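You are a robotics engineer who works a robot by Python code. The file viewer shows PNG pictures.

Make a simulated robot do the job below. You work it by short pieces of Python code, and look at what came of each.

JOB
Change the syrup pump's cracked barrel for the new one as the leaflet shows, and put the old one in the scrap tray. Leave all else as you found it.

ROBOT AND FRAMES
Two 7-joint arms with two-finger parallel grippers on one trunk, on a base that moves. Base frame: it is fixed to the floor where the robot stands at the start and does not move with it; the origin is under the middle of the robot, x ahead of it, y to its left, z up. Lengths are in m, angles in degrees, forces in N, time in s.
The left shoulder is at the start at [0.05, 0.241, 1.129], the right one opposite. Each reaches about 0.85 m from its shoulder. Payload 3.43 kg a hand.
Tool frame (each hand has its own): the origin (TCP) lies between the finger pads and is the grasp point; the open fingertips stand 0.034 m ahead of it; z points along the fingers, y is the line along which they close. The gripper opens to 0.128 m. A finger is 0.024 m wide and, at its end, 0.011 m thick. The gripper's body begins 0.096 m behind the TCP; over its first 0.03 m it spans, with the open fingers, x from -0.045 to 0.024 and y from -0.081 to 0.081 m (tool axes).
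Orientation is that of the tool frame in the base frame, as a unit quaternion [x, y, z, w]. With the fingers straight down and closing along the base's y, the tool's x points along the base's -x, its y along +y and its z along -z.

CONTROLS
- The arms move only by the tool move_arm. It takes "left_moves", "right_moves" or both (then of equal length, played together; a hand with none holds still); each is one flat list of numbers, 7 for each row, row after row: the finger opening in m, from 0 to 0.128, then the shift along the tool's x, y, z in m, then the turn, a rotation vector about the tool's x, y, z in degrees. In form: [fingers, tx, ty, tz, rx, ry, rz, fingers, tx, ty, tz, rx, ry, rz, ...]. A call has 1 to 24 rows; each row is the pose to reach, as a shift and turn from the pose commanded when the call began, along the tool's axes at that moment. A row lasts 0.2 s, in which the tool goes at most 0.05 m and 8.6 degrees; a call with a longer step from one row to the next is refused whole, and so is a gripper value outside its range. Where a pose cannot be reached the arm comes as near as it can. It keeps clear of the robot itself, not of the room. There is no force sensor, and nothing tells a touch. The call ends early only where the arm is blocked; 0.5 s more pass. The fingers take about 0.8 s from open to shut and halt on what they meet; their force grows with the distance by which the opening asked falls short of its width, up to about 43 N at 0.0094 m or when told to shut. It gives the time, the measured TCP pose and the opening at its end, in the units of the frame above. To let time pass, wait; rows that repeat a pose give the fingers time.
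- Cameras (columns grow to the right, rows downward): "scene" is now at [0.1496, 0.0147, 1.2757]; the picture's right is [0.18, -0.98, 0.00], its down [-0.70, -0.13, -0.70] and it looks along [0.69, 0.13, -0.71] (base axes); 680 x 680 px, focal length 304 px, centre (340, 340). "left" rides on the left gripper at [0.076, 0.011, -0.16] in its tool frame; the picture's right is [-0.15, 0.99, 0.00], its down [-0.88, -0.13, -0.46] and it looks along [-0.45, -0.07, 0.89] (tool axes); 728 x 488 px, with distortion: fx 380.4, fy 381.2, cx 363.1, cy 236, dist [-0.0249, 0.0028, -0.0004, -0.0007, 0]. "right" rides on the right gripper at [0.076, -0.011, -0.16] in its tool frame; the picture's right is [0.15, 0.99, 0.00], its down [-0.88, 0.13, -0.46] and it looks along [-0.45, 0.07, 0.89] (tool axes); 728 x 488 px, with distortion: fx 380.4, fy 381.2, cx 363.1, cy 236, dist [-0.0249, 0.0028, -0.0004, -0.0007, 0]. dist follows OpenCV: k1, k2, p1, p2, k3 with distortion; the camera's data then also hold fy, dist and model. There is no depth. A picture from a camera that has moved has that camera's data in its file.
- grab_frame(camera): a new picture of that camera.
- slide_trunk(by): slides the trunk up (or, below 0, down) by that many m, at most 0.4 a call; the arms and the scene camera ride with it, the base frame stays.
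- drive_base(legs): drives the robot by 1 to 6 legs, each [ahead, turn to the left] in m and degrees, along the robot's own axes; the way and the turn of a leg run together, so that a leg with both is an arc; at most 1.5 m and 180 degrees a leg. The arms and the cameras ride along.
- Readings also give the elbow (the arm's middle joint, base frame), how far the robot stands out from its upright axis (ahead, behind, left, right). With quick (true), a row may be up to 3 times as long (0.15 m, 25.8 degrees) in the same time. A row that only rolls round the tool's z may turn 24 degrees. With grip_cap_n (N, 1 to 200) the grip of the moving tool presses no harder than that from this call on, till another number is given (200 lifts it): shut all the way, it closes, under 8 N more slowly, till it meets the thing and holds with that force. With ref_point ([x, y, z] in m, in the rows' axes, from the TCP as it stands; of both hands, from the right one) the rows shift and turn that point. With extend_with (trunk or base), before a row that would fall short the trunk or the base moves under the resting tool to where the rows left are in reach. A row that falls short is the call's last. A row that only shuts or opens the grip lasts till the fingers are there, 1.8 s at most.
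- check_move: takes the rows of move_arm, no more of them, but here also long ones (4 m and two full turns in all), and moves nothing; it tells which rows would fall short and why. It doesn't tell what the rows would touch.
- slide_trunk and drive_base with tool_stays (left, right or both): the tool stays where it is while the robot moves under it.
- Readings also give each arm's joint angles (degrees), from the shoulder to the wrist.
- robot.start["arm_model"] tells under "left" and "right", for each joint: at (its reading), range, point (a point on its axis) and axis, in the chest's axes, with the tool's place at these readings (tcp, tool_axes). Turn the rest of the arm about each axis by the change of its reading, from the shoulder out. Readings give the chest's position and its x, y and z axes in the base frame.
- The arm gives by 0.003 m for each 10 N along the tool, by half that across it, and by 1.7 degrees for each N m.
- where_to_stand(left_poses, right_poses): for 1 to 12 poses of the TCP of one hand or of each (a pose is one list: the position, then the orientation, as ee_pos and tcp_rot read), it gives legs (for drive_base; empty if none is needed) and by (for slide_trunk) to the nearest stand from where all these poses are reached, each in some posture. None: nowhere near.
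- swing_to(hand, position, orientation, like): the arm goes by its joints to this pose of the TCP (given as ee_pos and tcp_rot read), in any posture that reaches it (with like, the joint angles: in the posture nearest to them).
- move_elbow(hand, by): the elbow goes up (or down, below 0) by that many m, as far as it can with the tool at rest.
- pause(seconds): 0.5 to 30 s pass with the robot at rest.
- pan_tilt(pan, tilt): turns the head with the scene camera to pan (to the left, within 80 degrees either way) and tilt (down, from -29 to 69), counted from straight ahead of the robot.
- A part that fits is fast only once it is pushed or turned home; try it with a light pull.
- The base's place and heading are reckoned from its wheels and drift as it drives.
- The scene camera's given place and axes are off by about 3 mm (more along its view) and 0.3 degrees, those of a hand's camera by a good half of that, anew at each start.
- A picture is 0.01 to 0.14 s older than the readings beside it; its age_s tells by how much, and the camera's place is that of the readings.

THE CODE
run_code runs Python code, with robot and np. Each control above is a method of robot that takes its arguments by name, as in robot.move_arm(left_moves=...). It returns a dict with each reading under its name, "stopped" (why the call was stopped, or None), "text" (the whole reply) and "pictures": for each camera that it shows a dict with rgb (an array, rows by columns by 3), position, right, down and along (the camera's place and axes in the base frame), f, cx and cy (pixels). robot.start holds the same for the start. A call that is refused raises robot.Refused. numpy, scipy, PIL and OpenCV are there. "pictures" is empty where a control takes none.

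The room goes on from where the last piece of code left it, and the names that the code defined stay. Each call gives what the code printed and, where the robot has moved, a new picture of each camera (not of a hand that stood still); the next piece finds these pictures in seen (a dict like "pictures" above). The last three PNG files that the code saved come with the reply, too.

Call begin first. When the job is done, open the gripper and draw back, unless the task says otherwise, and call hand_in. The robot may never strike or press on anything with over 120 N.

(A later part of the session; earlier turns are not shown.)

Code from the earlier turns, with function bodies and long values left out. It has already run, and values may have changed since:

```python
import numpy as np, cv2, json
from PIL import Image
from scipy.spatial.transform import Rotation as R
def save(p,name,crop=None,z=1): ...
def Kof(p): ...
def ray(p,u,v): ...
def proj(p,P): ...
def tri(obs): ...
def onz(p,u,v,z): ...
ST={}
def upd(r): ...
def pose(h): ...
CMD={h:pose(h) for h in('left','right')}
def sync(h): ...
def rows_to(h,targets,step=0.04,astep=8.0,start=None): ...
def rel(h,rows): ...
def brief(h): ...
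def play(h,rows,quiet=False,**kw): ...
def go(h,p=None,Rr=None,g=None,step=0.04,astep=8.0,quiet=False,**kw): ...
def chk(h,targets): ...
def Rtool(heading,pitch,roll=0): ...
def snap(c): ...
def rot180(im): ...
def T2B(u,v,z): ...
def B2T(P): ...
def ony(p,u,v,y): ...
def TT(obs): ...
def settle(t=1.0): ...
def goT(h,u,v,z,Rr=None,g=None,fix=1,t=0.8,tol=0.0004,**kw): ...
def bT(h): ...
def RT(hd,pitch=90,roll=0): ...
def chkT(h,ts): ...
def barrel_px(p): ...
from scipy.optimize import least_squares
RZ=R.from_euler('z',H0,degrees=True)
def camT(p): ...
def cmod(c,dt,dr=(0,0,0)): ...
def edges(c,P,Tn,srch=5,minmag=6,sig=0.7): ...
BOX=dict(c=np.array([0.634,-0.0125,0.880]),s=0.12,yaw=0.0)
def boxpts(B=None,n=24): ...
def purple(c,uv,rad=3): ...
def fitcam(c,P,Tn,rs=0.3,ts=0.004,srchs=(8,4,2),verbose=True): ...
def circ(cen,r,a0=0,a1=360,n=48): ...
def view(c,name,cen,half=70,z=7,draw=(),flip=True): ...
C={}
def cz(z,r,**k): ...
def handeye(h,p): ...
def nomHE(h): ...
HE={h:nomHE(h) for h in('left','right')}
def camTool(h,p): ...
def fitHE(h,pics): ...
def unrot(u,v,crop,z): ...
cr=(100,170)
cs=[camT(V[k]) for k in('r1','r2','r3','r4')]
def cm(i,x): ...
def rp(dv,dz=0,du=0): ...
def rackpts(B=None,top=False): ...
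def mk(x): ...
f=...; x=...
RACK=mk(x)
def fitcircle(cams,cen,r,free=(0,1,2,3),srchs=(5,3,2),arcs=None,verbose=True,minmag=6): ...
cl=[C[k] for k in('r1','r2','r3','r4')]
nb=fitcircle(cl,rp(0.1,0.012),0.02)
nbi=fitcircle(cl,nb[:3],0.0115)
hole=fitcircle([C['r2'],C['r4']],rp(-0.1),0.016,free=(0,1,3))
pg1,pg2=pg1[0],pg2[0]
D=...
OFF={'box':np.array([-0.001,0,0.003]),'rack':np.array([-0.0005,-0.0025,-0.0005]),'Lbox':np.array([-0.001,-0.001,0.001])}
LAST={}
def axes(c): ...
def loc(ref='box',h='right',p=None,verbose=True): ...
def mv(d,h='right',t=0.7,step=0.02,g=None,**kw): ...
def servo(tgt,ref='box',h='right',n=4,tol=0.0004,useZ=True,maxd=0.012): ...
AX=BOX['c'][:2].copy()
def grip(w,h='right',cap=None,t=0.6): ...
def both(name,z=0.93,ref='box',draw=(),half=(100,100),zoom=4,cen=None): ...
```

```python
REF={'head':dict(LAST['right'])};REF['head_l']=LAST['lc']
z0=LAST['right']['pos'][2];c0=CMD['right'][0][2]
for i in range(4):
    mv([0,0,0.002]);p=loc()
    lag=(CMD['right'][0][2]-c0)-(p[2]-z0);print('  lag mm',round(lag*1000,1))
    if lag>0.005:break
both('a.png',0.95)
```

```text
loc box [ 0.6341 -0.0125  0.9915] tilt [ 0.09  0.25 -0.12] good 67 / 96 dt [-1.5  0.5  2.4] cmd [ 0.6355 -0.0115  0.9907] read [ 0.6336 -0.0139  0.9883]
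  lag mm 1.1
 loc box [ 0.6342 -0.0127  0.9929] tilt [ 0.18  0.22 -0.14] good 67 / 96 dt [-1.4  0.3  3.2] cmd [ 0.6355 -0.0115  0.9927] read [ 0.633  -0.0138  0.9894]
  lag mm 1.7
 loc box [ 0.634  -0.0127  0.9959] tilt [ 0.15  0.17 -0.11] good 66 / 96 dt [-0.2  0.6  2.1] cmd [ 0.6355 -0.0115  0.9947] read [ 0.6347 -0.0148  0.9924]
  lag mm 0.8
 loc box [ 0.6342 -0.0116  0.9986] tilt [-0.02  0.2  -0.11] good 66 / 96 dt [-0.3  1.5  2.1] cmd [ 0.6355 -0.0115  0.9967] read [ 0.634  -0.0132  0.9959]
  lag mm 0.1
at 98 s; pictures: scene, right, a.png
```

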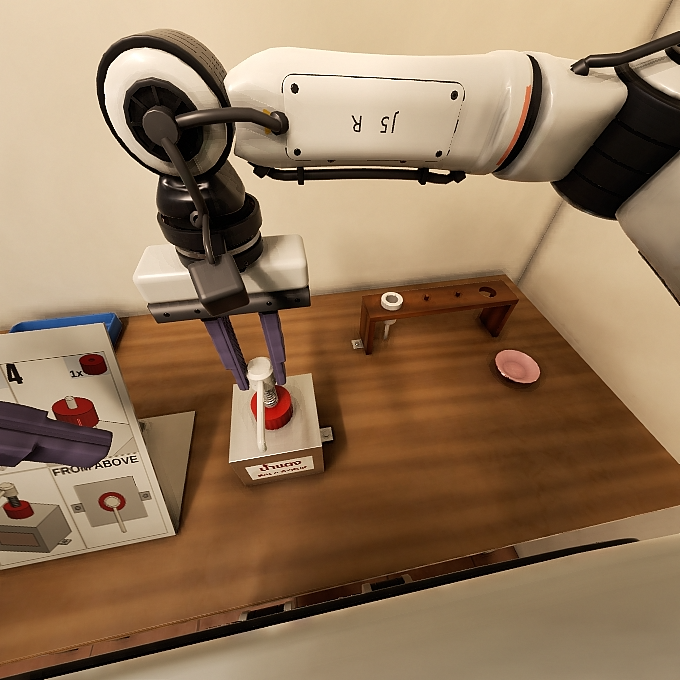

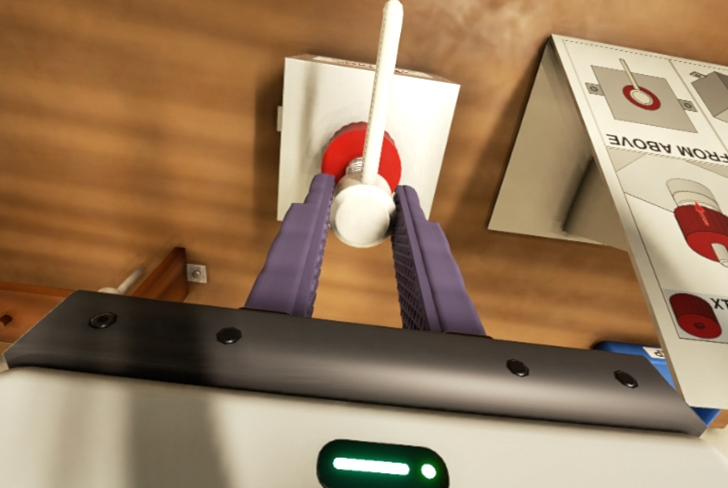

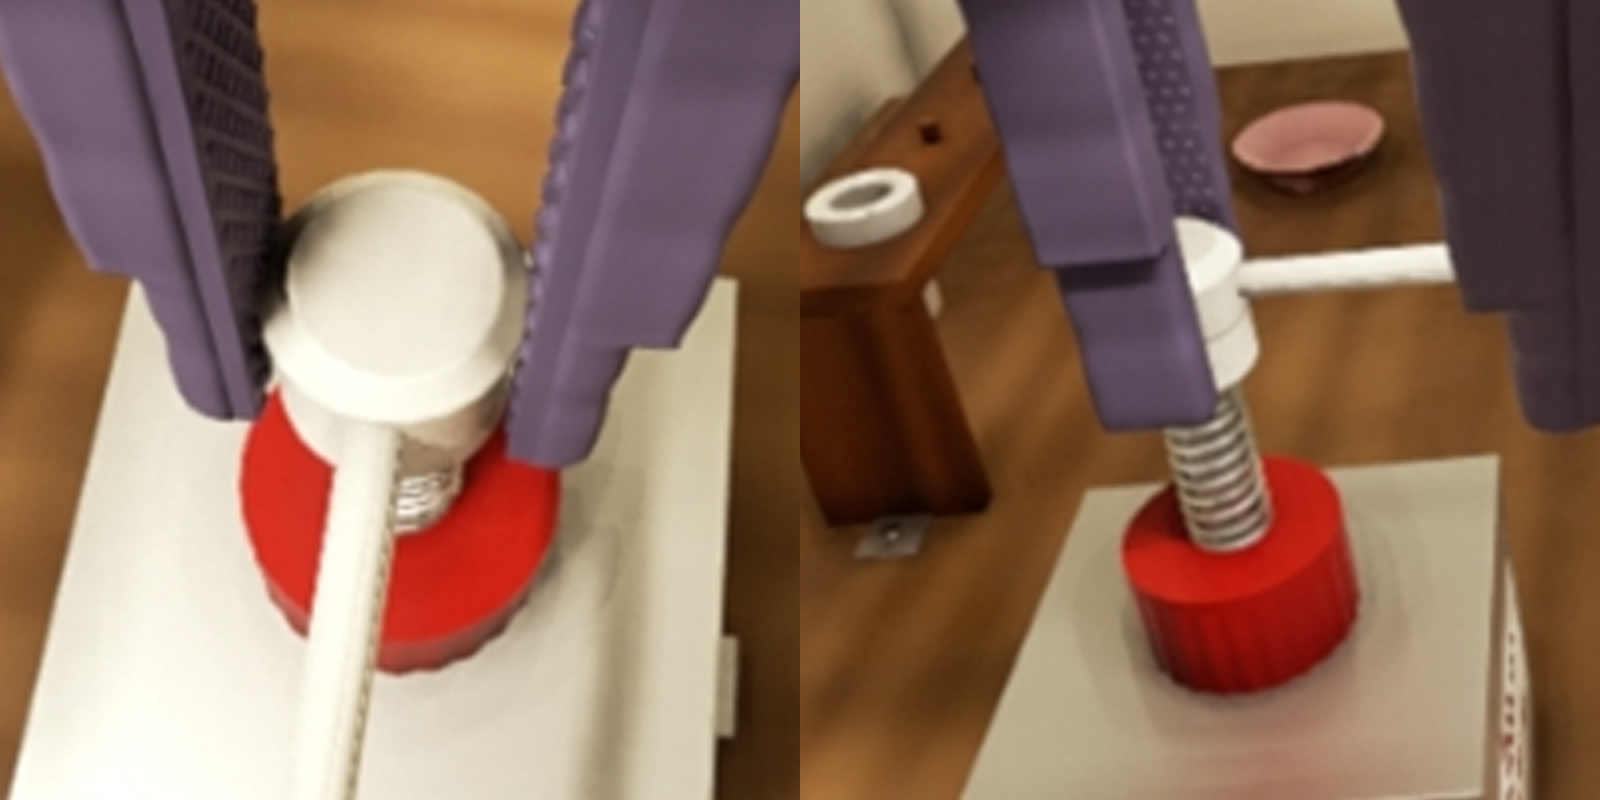

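```python
for i in range(4):
    mv([0,0,0.004]);p=loc()
    lag=(CMD['right'][0][2]-c0)-(p[2]-z0);print('  lag mm',round(lag*1000,1))
    if lag>0.005:break
both('a.png',0.96,half=(70,70),zoom=6)
```

```text
loc box [ 0.6343 -0.0129  1.0023] tilt [ 0.18  0.29 -0.11] good 69 / 96 dt [0.4 1.6 1.8] cmd [ 0.6355 -0.0115  1.0007] read [ 0.6344 -0.0137  0.9992]
  lag mm 0.4
 loc box [ 0.6344 -0.0127  1.0056] tilt [ 0.09  0.28 -0.13] good 67 / 96 dt [-0.3  1.7  2.8] cmd [ 0.6355 -0.0115  1.0047] read [ 0.6345 -0.0143  1.0016]
  lag mm 1.0
 loc box [ 0.6344 -0.0117  1.0105] tilt [ 0.07  0.19 -0.14] good 65 / 96 dt [-0.5  1.1  3.6] cmd [ 0.6355 -0.0115  1.0087] read [ 0.6336 -0.0136  1.0082]
  lag mm 0.2
 loc box [ 0.6344 -0.0118  1.0143] tilt [ 0.09  0.19 -0.13] good 64 / 96 dt [0.3 0.7 2.8] cmd [ 0.6355 -0.0115  1.0127] read [ 0.6351 -0.0122  1.0112]
  lag mm 0.4
at 103 s; pictures: scene, right, a.png
```

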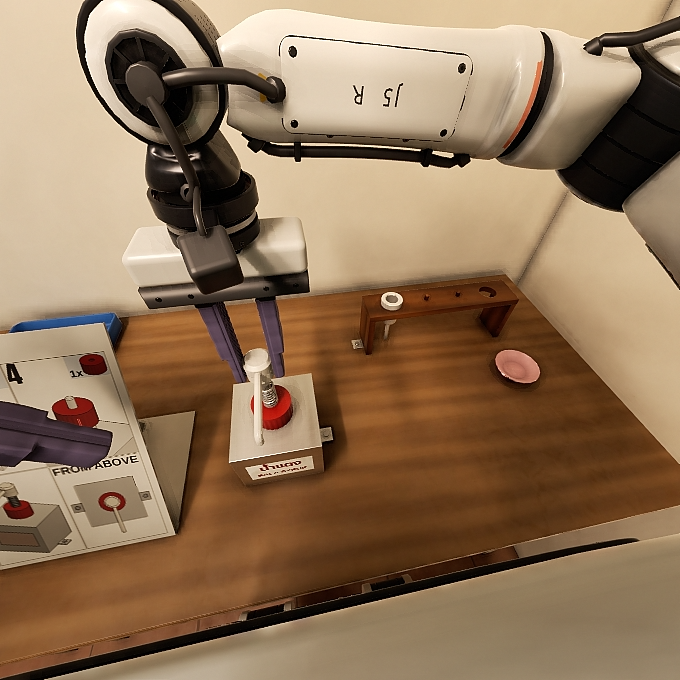

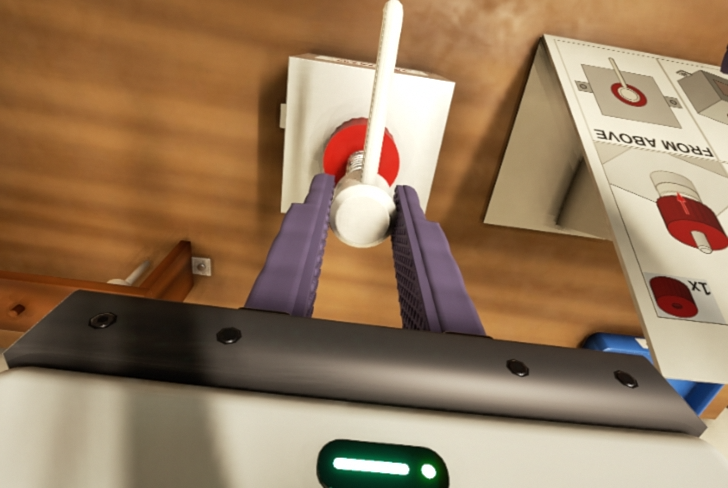

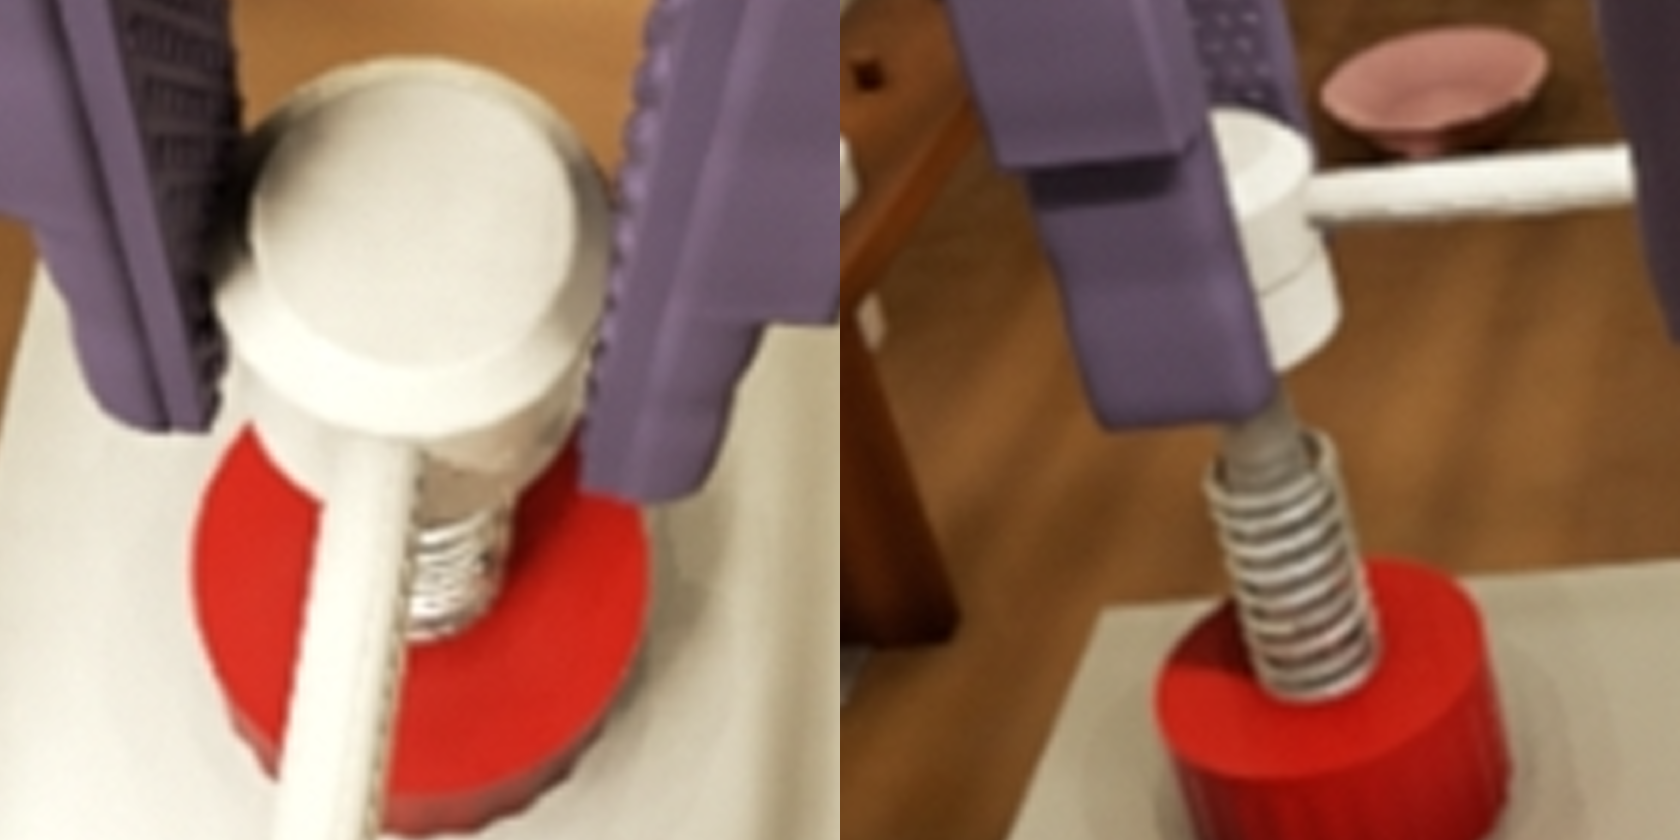

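```python
for i in range(3):
    mv([0,0,0.003]);p=loc()
    lag=(CMD['right'][0][2]-c0)-(p[2]-z0);print('  lag mm',round(lag*1000,1))
    if lag>0.004:break
both('a.png',0.96,half=(70,70),zoom=6)
```

```text
loc box [ 0.6344 -0.0128  1.017 ] tilt [ 0.14  0.25 -0.14] good 68 / 96 dt [0.1 0.1 2.7] cmd [ 0.6355 -0.0115  1.0157] read [ 0.6357 -0.0143  1.0137]
  lag mm 0.7
 loc box [ 0.6344 -0.0128  1.0197] tilt [ 0.12  0.26 -0.14] good 68 / 96 dt [0.2 2.  2.5] cmd [ 0.6355 -0.0115  1.0187] read [ 0.6341 -0.0147  1.0161]
  lag mm 1.0
 loc box [ 0.6345 -0.0129  1.0233] tilt [ 0.17  0.29 -0.09] good 66 / 96 dt [-0.2  1.7  2.1] cmd [ 0.6355 -0.0115  1.0217] read [ 0.6343 -0.0149  1.0199]
  lag mm 0.4
at 106 s; pictures: scene, right, a.png
```

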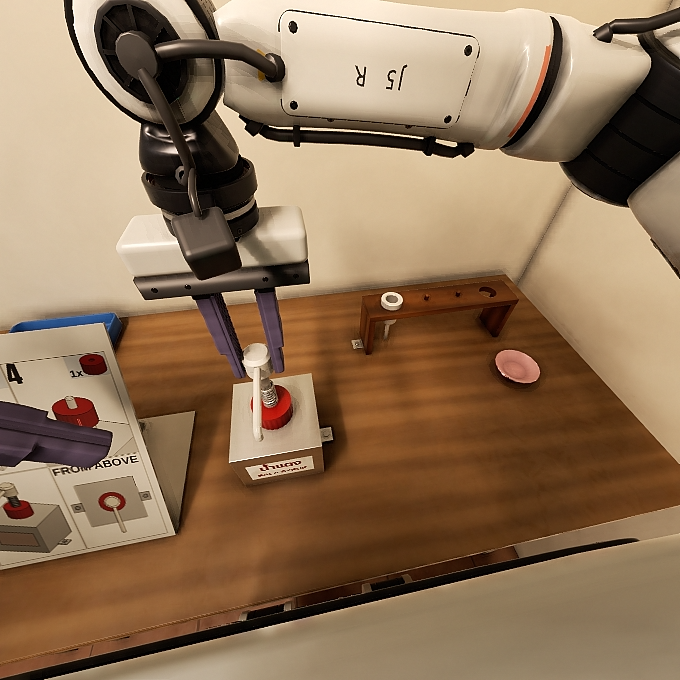

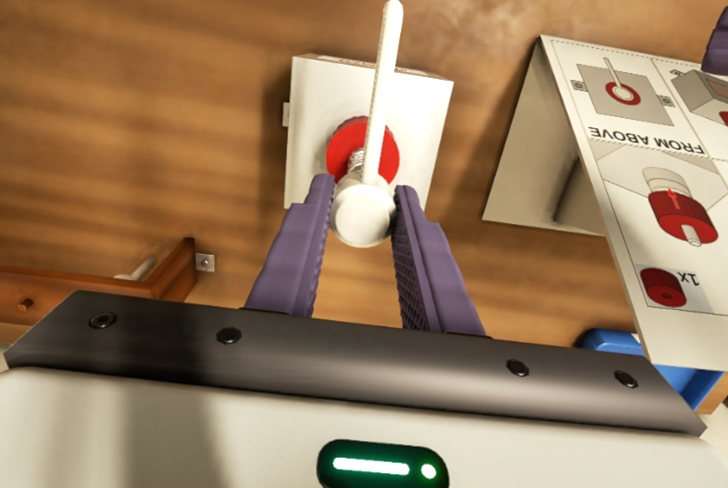

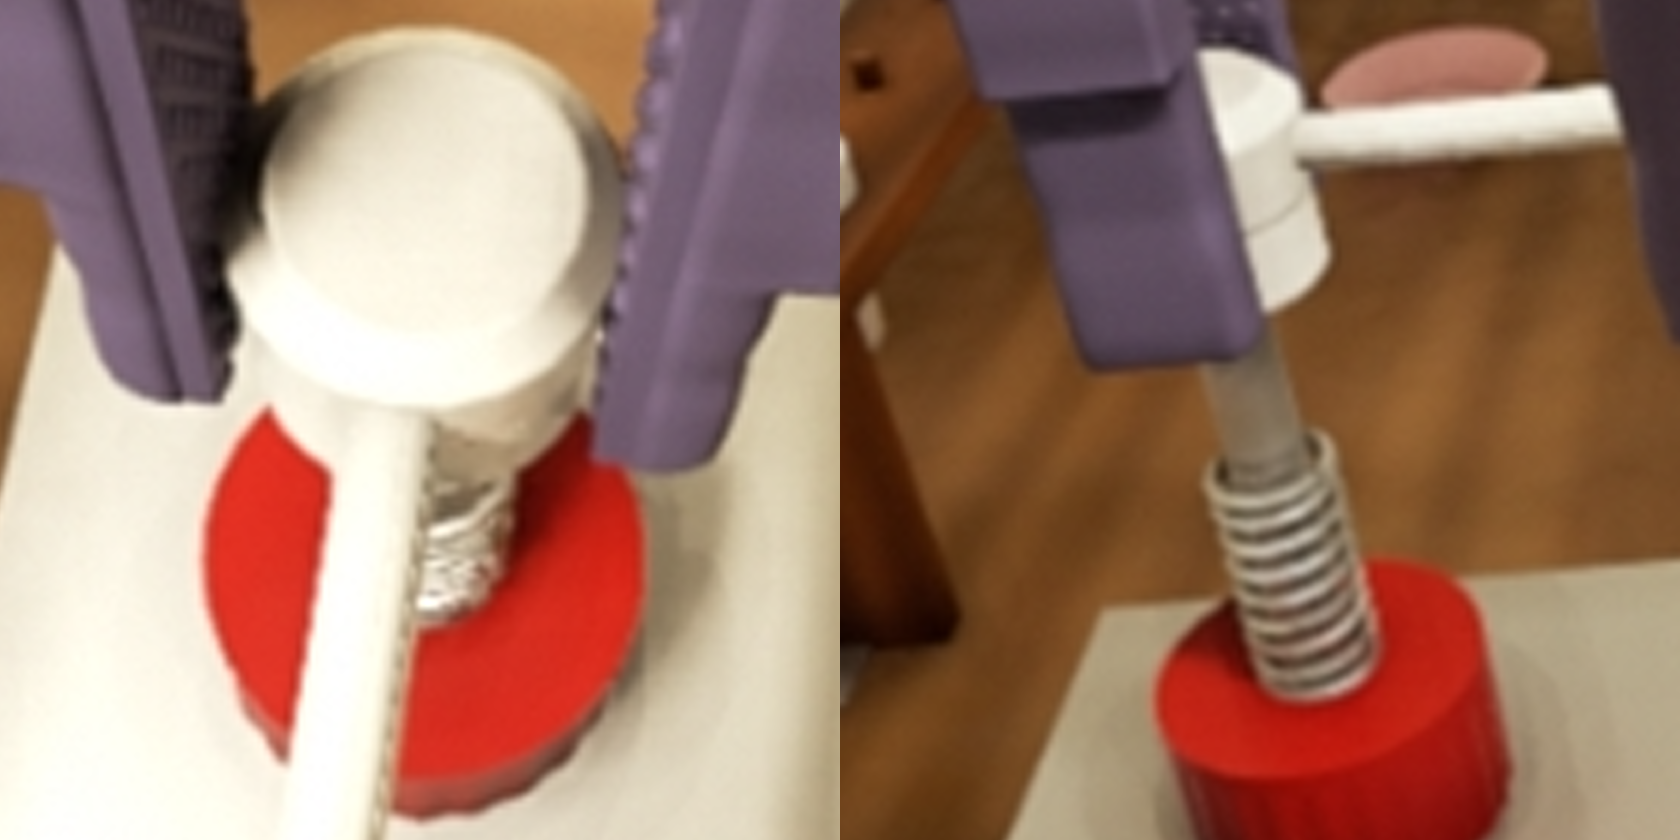

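```python
for i in range(7):
    mv([0,0,0.002]);p=loc()
    lag=(CMD['right'][0][2]-c0)-(p[2]-z0);print('  lag mm',round(lag*1000,1))
    if lag>0.003:break
both('a.png',0.95,half=(90,90),zoom=4.6,draw=[cz(0.911,0.0268)])
```

```text
loc box [ 0.6344 -0.0128  1.0241] tilt [ 0.13  0.2  -0.08] good 67 / 96 dt [0.1 1.4 2.4] cmd [ 0.6355 -0.0115  1.0237] read [ 0.6346 -0.0137  1.0211]
  lag mm 1.5
 loc box [ 0.6343 -0.0128  1.026 ] tilt [ 0.15  0.17 -0.07] good 66 / 96 dt [-1.   0.5  2.8] cmd [ 0.6355 -0.0115  1.0257] read [ 0.6355 -0.0146  1.0238]
  lag mm 1.7
 loc box [ 0.6346 -0.0117  1.0284] tilt [ 0.05  0.27 -0.11] good 68 / 96 dt [-0.6  1.1  1.5] cmd [ 0.6355 -0.0115  1.0277] read [ 0.6346 -0.0142  1.025 ]
  lag mm 1.2
 loc box [ 0.6347 -0.0119  1.0284] tilt [ 0.1   0.29 -0.11] good 68 / 96 dt [-0.6  1.2  1.6] cmd [ 0.6355 -0.0115  1.0297] read [ 0.6347 -0.0144  1.025 ]
  lag mm 3.2
at 111 s; pictures: scene, right, a.png
```

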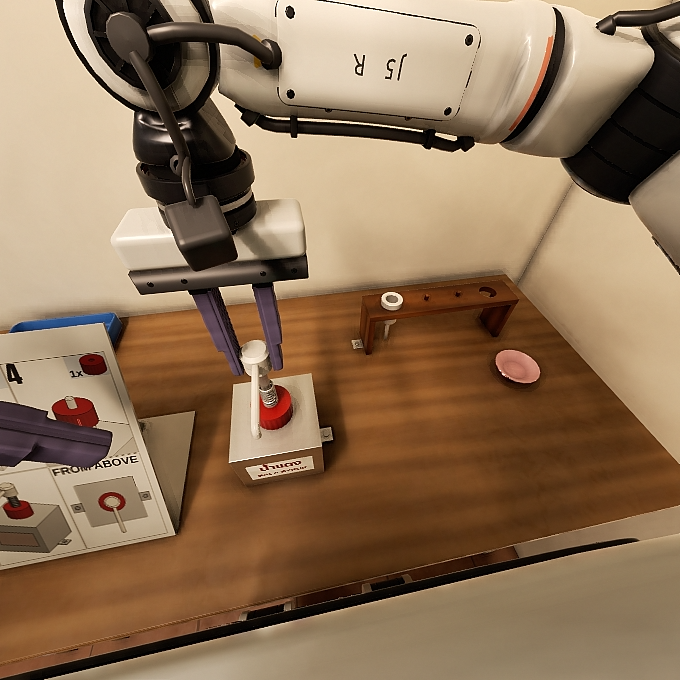

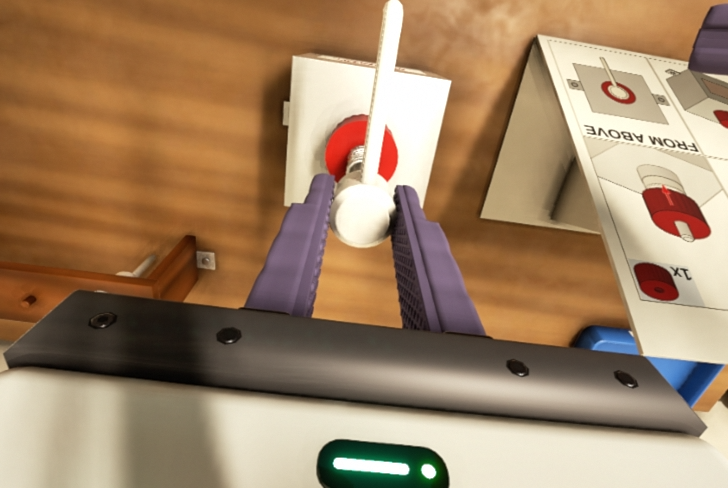

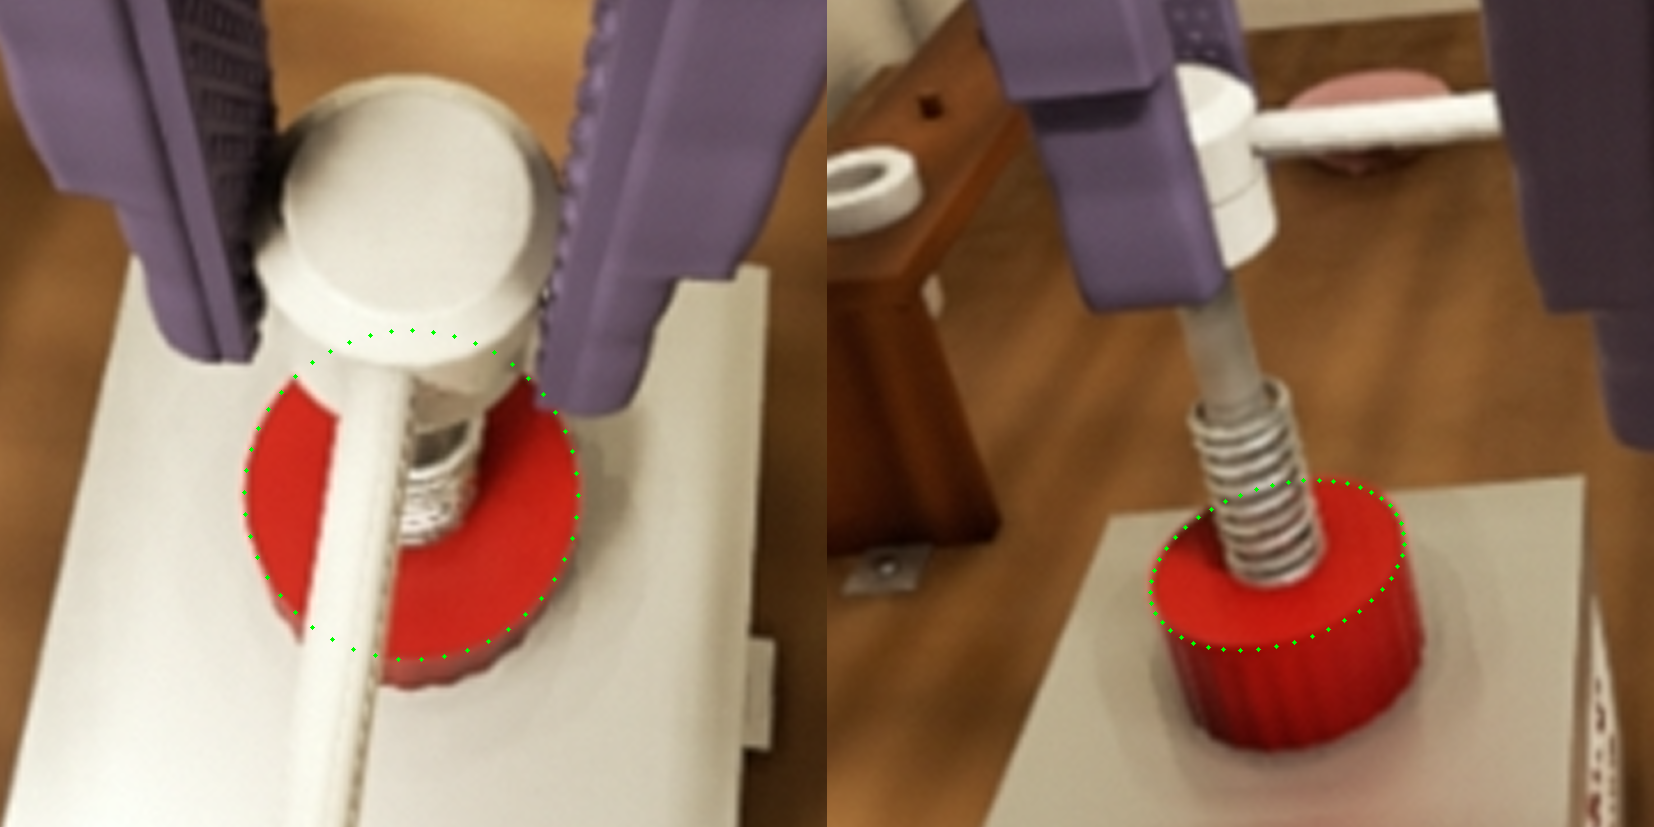

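```python
prev=3.2
for i in range(5):
    mv([0,0,0.0015]);p=loc()
    lag=((CMD['right'][0][2]-c0)-(p[2]-z0))*1000;print('  lag mm',round(lag,1))
    if lag>9 or lag<prev-1:break
    prev=lag
both('a.png',0.95,half=(90,90),zoom=4.6,draw=[cz(0.911,0.0268)])
```

```text
loc box [ 0.6348 -0.0121  1.0286] tilt [ 0.07  0.3  -0.09] good 68 / 96 dt [-0.7  1.1  1.6] cmd [ 0.6355 -0.0115  1.0312] read [ 0.6348 -0.0146  1.0251]
  lag mm 4.6
 loc box [ 0.6349 -0.0126  1.0309] tilt [ 0.16  0.18 -0.11] good 67 / 96 dt [-0.6  1.4  1.8] cmd [ 0.6355 -0.0115  1.0327] read [ 0.6358 -0.0134  1.0273]
  lag mm 3.8
 loc box [ 0.635  -0.0126  1.0341] tilt [ 0.22  0.08 -0.14] good 67 / 96 dt [-0.6  1.3  3.7] cmd [ 0.6355 -0.0115  1.0342] read [ 0.6354 -0.0135  1.0299]
  lag mm 2.1
at 115 s; pictures: scene, right, a.png
```

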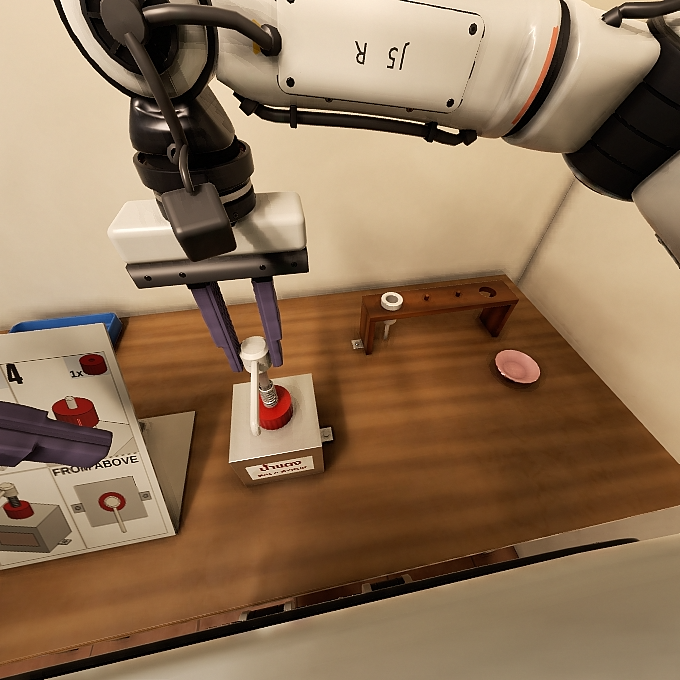

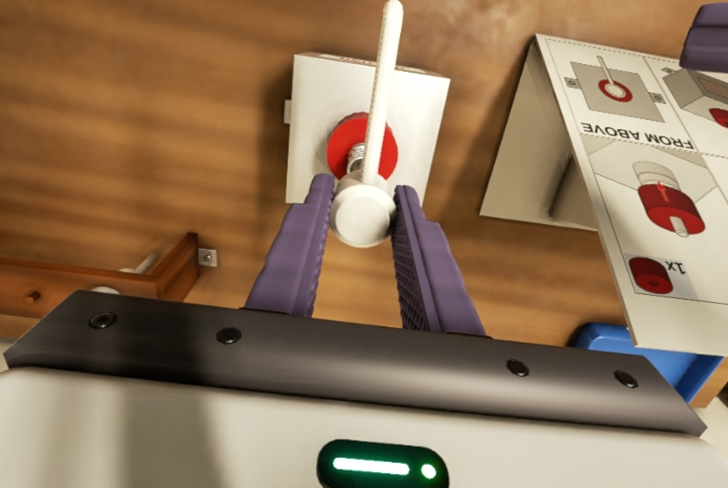

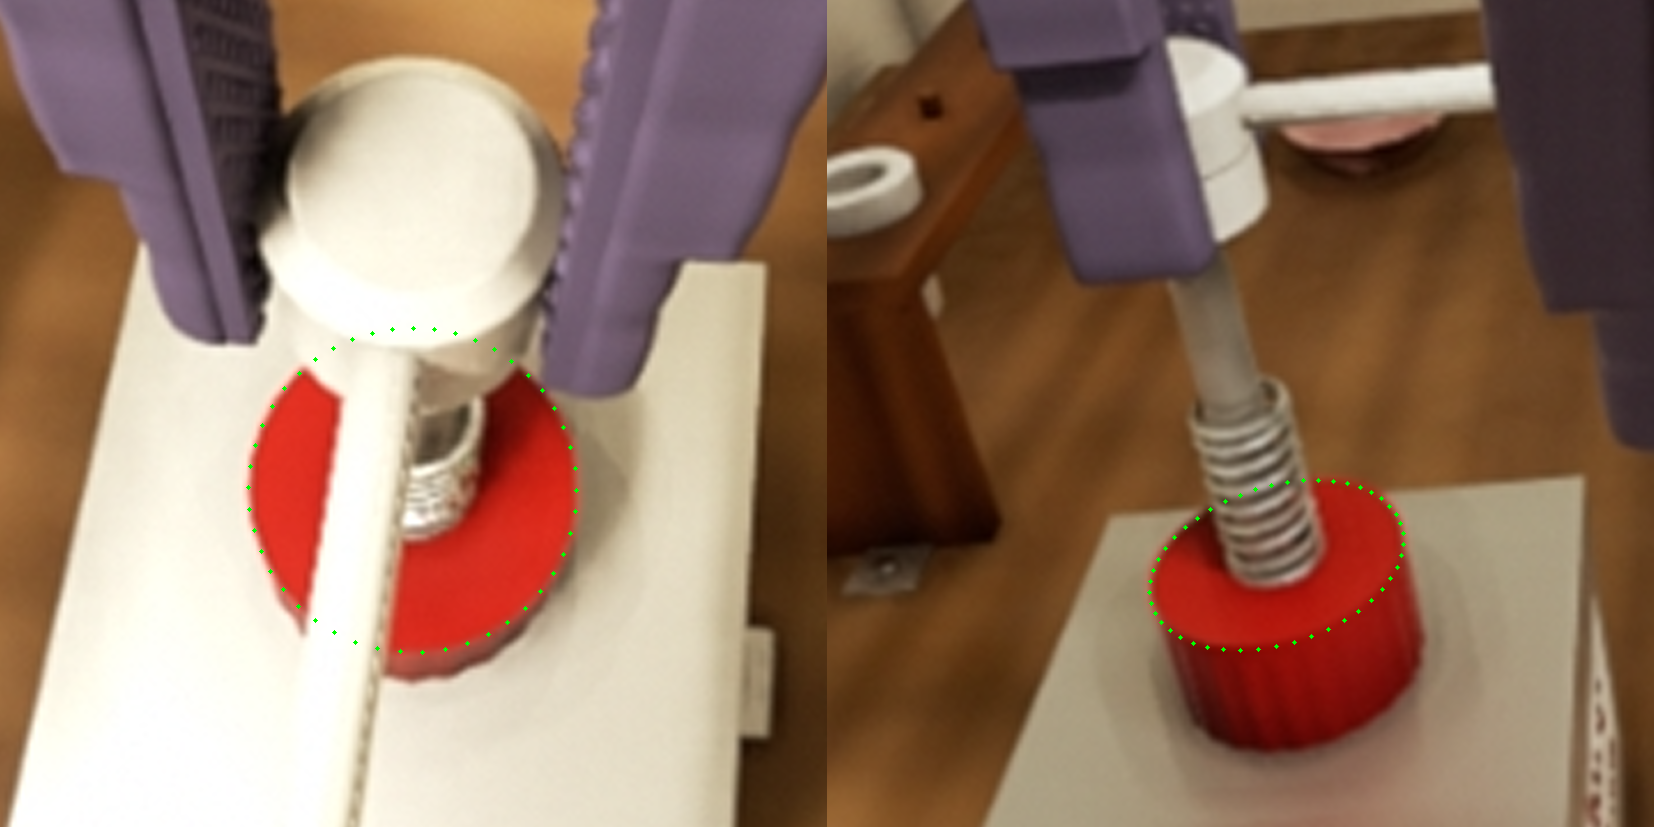

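```python
for i in range(5):
    mv([0,0,0.003]);p=loc()
    lag=((CMD['right'][0][2]-c0)-(p[2]-z0))*1000;print('  lag mm',round(lag,1))
    if lag>7:break
both('a.png',0.96,half=(90,90),zoom=4.6,draw=[cz(0.911,0.0268)])
```

```text
loc box [ 0.6347 -0.0131  1.0387] tilt [ 0.06  0.19 -0.13] good 68 / 96 dt [-0.1  1.4  2.4] cmd [ 0.6355 -0.0115  1.0372] read [ 0.6349 -0.0151  1.0347]
  lag mm 0.5
 loc box [ 0.634  -0.0131  1.0414] tilt [ 0.09  0.17 -0.13] good 68 / 96 dt [-1.3  0.8  1.8] cmd [ 0.6355 -0.0115  1.0402] read [ 0.634  -0.016   1.0379]
  lag mm 0.7
 loc box [ 0.6339 -0.0132  1.0443] tilt [ 0.12  0.12 -0.13] good 69 / 96 dt [0.5 0.5 0.9] cmd [ 0.6355 -0.0115  1.0432] read [ 0.6338 -0.0158  1.0402]
  lag mm 0.9
 loc box [ 0.6342 -0.0131  1.0482] tilt [ 0.08  0.18 -0.11] good 69 / 96 dt [0.8 1.5 2.4] cmd [ 0.6355 -0.0115  1.0462] read [ 0.6335 -0.0151  1.045 ]
  lag mm -0.1
 loc box [ 0.6342 -0.0132  1.0502] tilt [ 0.11  0.18 -0.09] good 68 / 96 dt [-0.1  0.9  3.3] cmd [ 0.6355 -0.0115  1.0492] read [ 0.6342 -0.0152  1.0474]
  lag mm 1.0
at 121 s; pictures: scene, right, a.png
```

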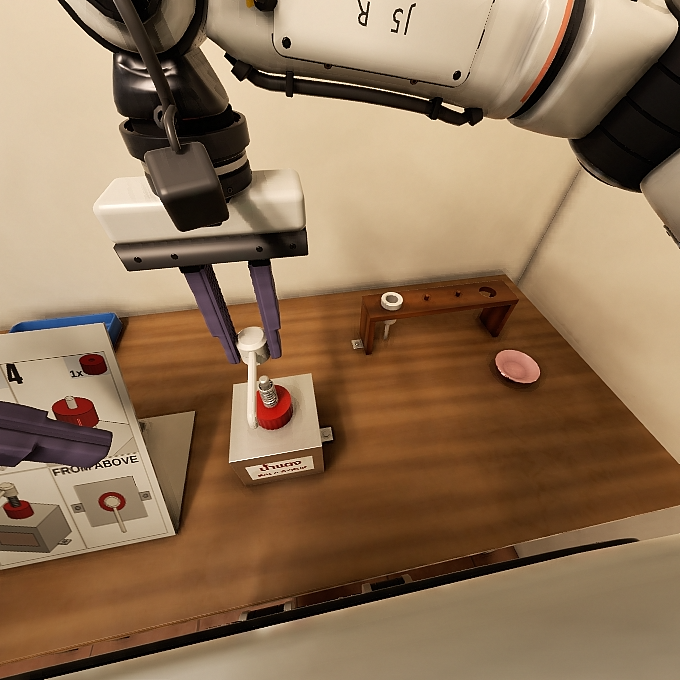

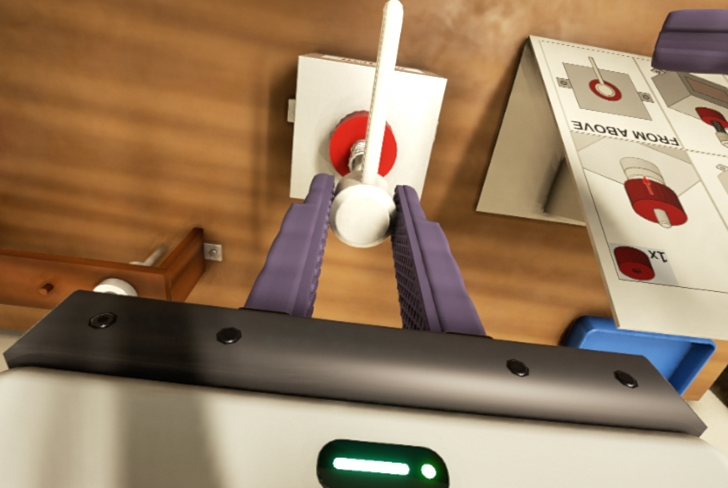

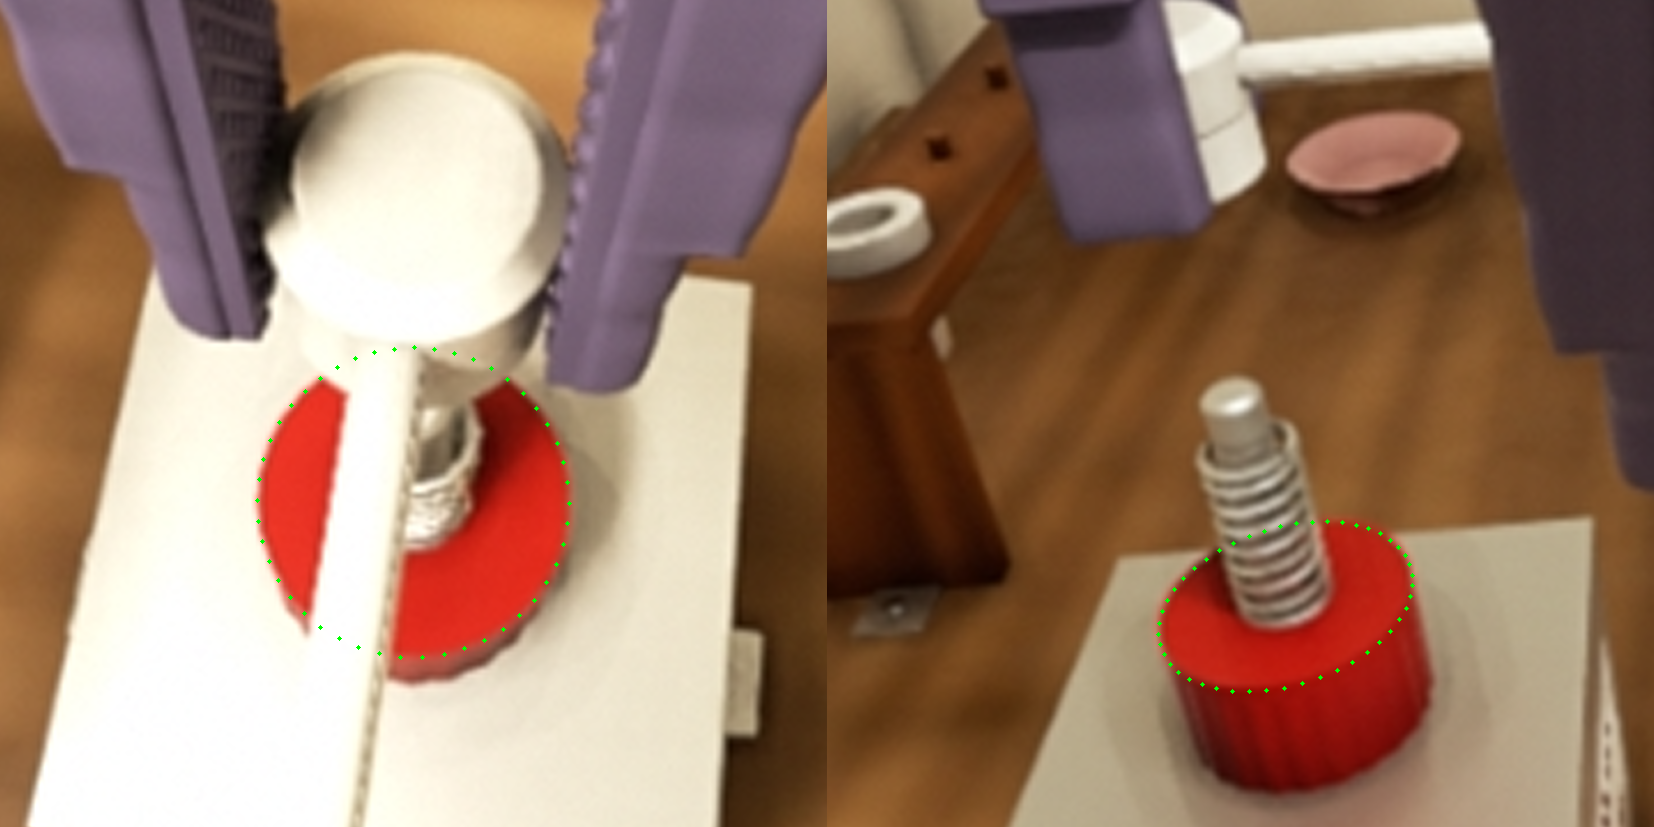

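```python
REF['nohead_l']=LAST['lc']
def shift(a,b,box):
    x0,y0,x1,y1=box;m=8
    ga=cv2.cvtColor(a,cv2.COLOR_RGB2GRAY).astype(np.float32);gb=cv2.cvtColor(b,cv2.COLOR_RGB2GRAY).astype(np.float32)
    z=6;T=cv2.resize(ga[y0:y1,x0:x1],None,fx=z,fy=z,interpolation=cv2.INTER_CUBIC);I=cv2.resize(gb[y0-m:y1+m,x0-m:x1+m],None,fx=z,fy=z,interpolation=cv2.INTER_CUBIC)
    r=cv2.matchTemplate(I,T,cv2.TM_CCOEFF_NORMED);_,mx,_,l=cv2.minMaxLoc(r);return np.round(np.array(l)/z-m,2),round(mx,2)
Image.fromarray(np.hstack([view(REF['head']['c'],None,(364,130),(60,130),4),view(LAST['right']['c'],None,(364,130),(60,130),4)])).save('b.png')
mv([0,0,0.02],t=0)
PEG1=np.array([0.825,-0.315]);PEG2=np.array([0.825,-0.380]);HOLE=np.array([0.825,-0.445]);NEWB=np.array([0.825,-0.245])
goT('right',0.80,-0.33,1.04,fix=0,t=0.5)
goT('right',0.826,-0.376,0.965,fix=0)
servo([*PEG2,0.965],'rack',n=2)
def rview(name,cen,half=(200,90),z=4,extra=()):
    D=[rackpts()[0],np.r_[circ([*PEG1,.895],0.004,n=12)[0],circ([*PEG2,.895],0.004,n=12)[0]],circ([*HOLE,.885],0.0165)[0]]+list(extra)
    return view(LAST['right']['c'],name,cen,half,z,D)
rview('a.png',[*PEG2,0.9])
```

```text
right T [ 0.8001 -0.3337  1.0389] err mm [ 0.1 -3.7 -1.1] rot err [-0.02  0.11 -0.2 ] grip 0.0322 J [104.5, 40.2, -86.4, 73.0, -82.8, 105.6, -146.0] elb [ 0.55 -0.48  1.19] t 124.5
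right T [ 0.8266 -0.3821  0.962 ] err mm [ 0.6 -6.1 -3. ] rot err [-0.02  0.11 -0.2 ] grip 0.0322 J [97.1, 42.9, -89.7, 67.8, -86.9, 96.8, -155.0] elb [ 0.54 -0.49  1.16] t 126.5
 loc rack [ 0.827  -0.3833  0.9629] tilt [-0.02  0.11 -0.16] good 113 / 160 dt [-1.6 -1.3 -0.1] cmd [ 0.826 -0.376  0.965] read [ 0.8266 -0.3821  0.962 ]
 loc rack [ 0.8251 -0.3783  0.9654] tilt [-0.21  0.1  -0.19] good 121 / 160 dt [-0.3 -0.7  0.3] cmd [ 0.824  -0.3727  0.9671] read [ 0.8249 -0.3782  0.9646]
 loc rack [ 0.8251 -0.3783  0.9654] tilt [-0.21  0.1  -0.2 ] good 123 / 160 dt [-0.3 -0.6  0.3] cmd [ 0.8239 -0.374   0.9667] read [ 0.8248 -0.3783  0.9646]
at 129 s; pictures: scene, right, b.png, a.png
```

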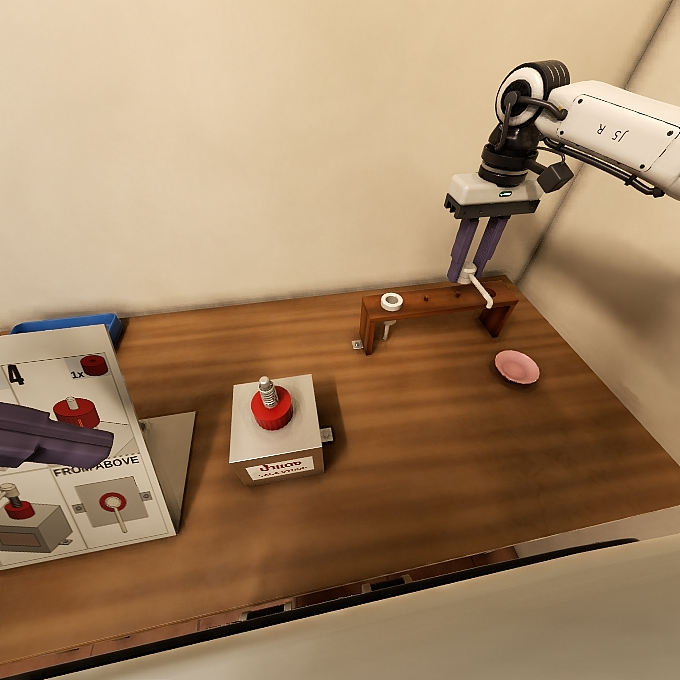

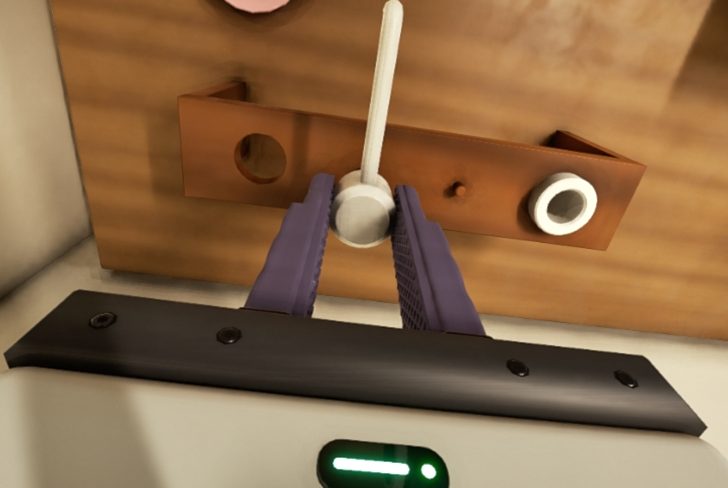

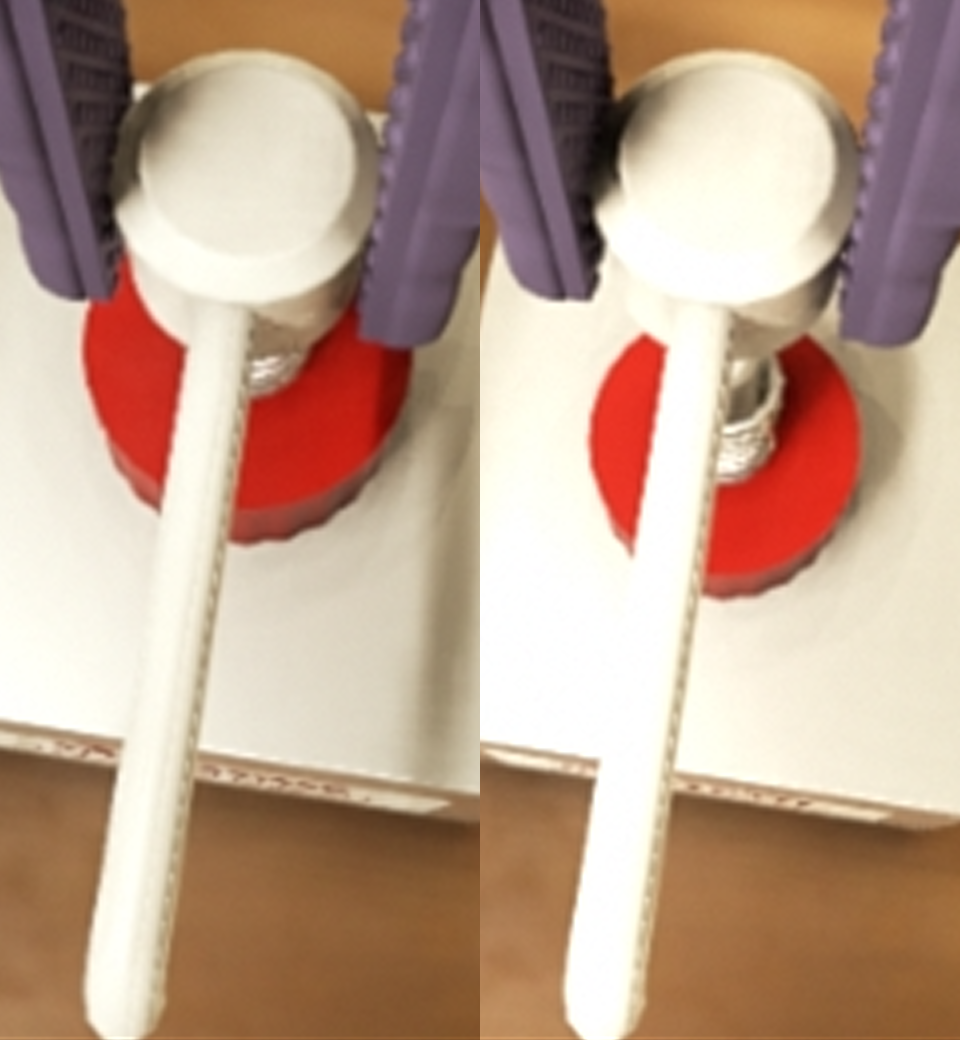

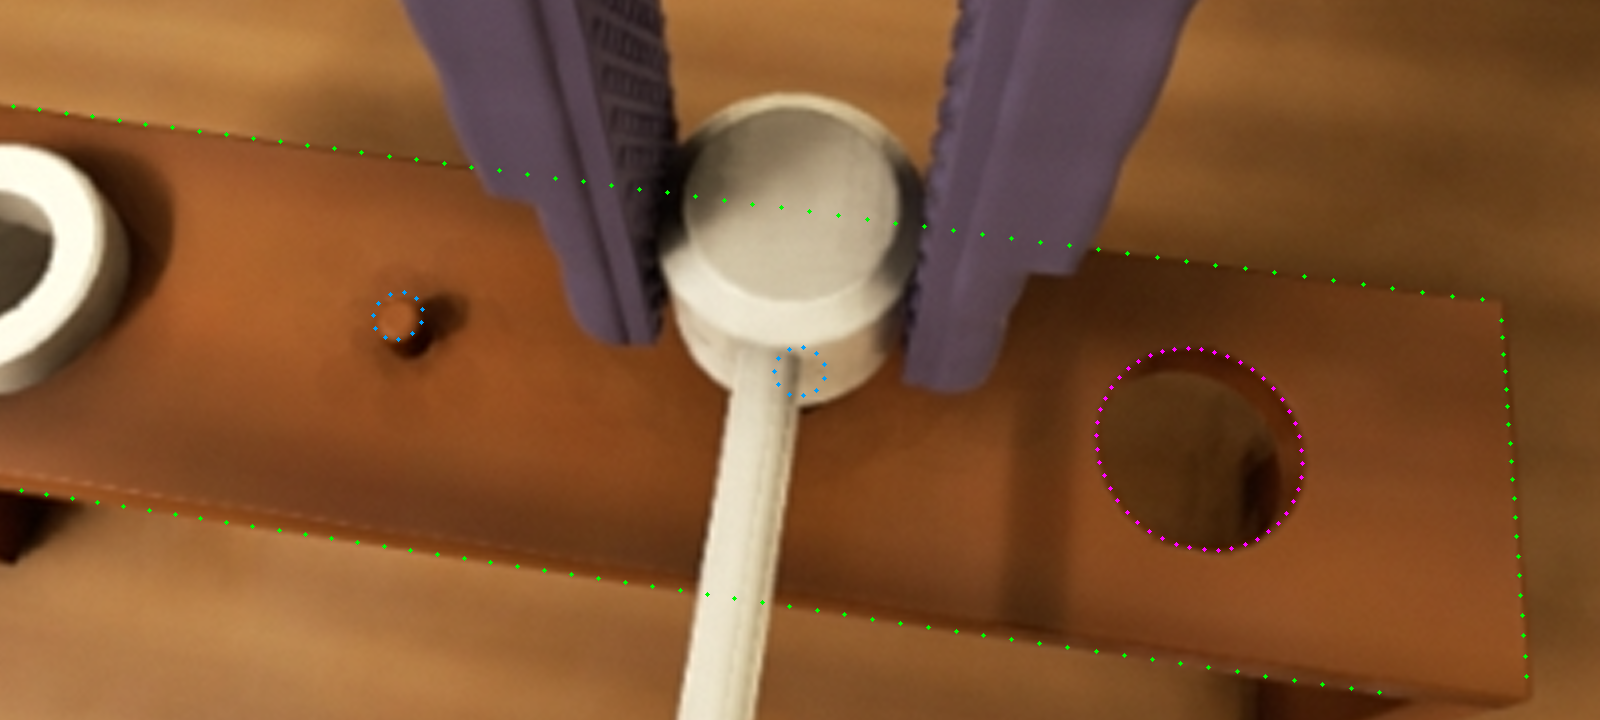

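```python
mv([0,-0.0007,0.937-0.9654])
p=servo([*PEG2,0.937],'rack',n=4,tol=0.0006)
def descend(zt,ref,xy,stepz=0.003,maxlag=0.003,h='right',gain=0.5):
    z0=LAST[h]['pos'][2];c0=CMD[h][0][2];p=LAST[h]['pos']
    while True:
        dz=max(-stepz,zt-(z0+CMD[h][0][2]-c0))
        if dz>-1e-5:break
        d=(np.array(xy)-p[:2])*gain
        mv([*d,dz],h);p=loc(ref,h)
        lag=(p[2]-z0)-(CMD[h][0][2]-c0);print('   lag mm',round(lag*1000,1))
        if lag>maxlag: print('   HELD UP');return False
    return True
if np.linalg.norm(p[:2]-PEG2)<0.0012:
    descend(0.9225,'rack',PEG2,stepz=0.004)
rview('a.png',[*PEG2,0.9])
```

```text
loc rack [ 0.8233 -0.3799  0.9365] tilt [ 0.03  0.12 -0.14] good 123 / 160 dt [ 0.7 -1.5  0.8] cmd [ 0.8239 -0.3747  0.9383] read [ 0.823  -0.3798  0.936 ]
 loc rack [ 0.825  -0.38    0.9364] tilt [ 0.13  0.13 -0.12] good 126 / 160 dt [-0.8 -1.7  0. ] cmd [ 0.8256 -0.3748  0.9388] read [ 0.8241 -0.3789  0.9354]
 loc rack [ 0.8254 -0.3789  0.9323] tilt [ 0.13  0.2  -0.1 ] good 129 / 160 dt [ 0.2 -1.2 -0.7] cmd [ 0.8256 -0.3748  0.9348] read [ 0.8239 -0.3777  0.9331]
   lag mm -0.1
 loc rack [ 0.8252 -0.3796  0.9294] tilt [-0.    0.23 -0.13] good 127 / 160 dt [ 0.4 -0.9  0.2] cmd [ 0.8254 -0.3753  0.9308] read [ 0.8245 -0.3779  0.9281]
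   lag mm 1.0
 loc rack [ 0.8252 -0.3796  0.9252] tilt [ 0.05  0.12 -0.13] good 129 / 160 dt [-1.3 -1.7  0.7] cmd [ 0.8253 -0.3756  0.9268] read [ 0.8261 -0.378   0.9232]
   lag mm 0.8
 loc rack [ 0.8251 -0.3807  0.9242] tilt [ 0.04  0.17 -0.14] good 127 / 160 dt [ 0.  -1.   0.1] cmd [ 0.8252 -0.3757  0.9249] read [ 0.8241 -0.3801  0.9239]
   lag mm 1.7
at 136 s; pictures: scene, right, a.png
```

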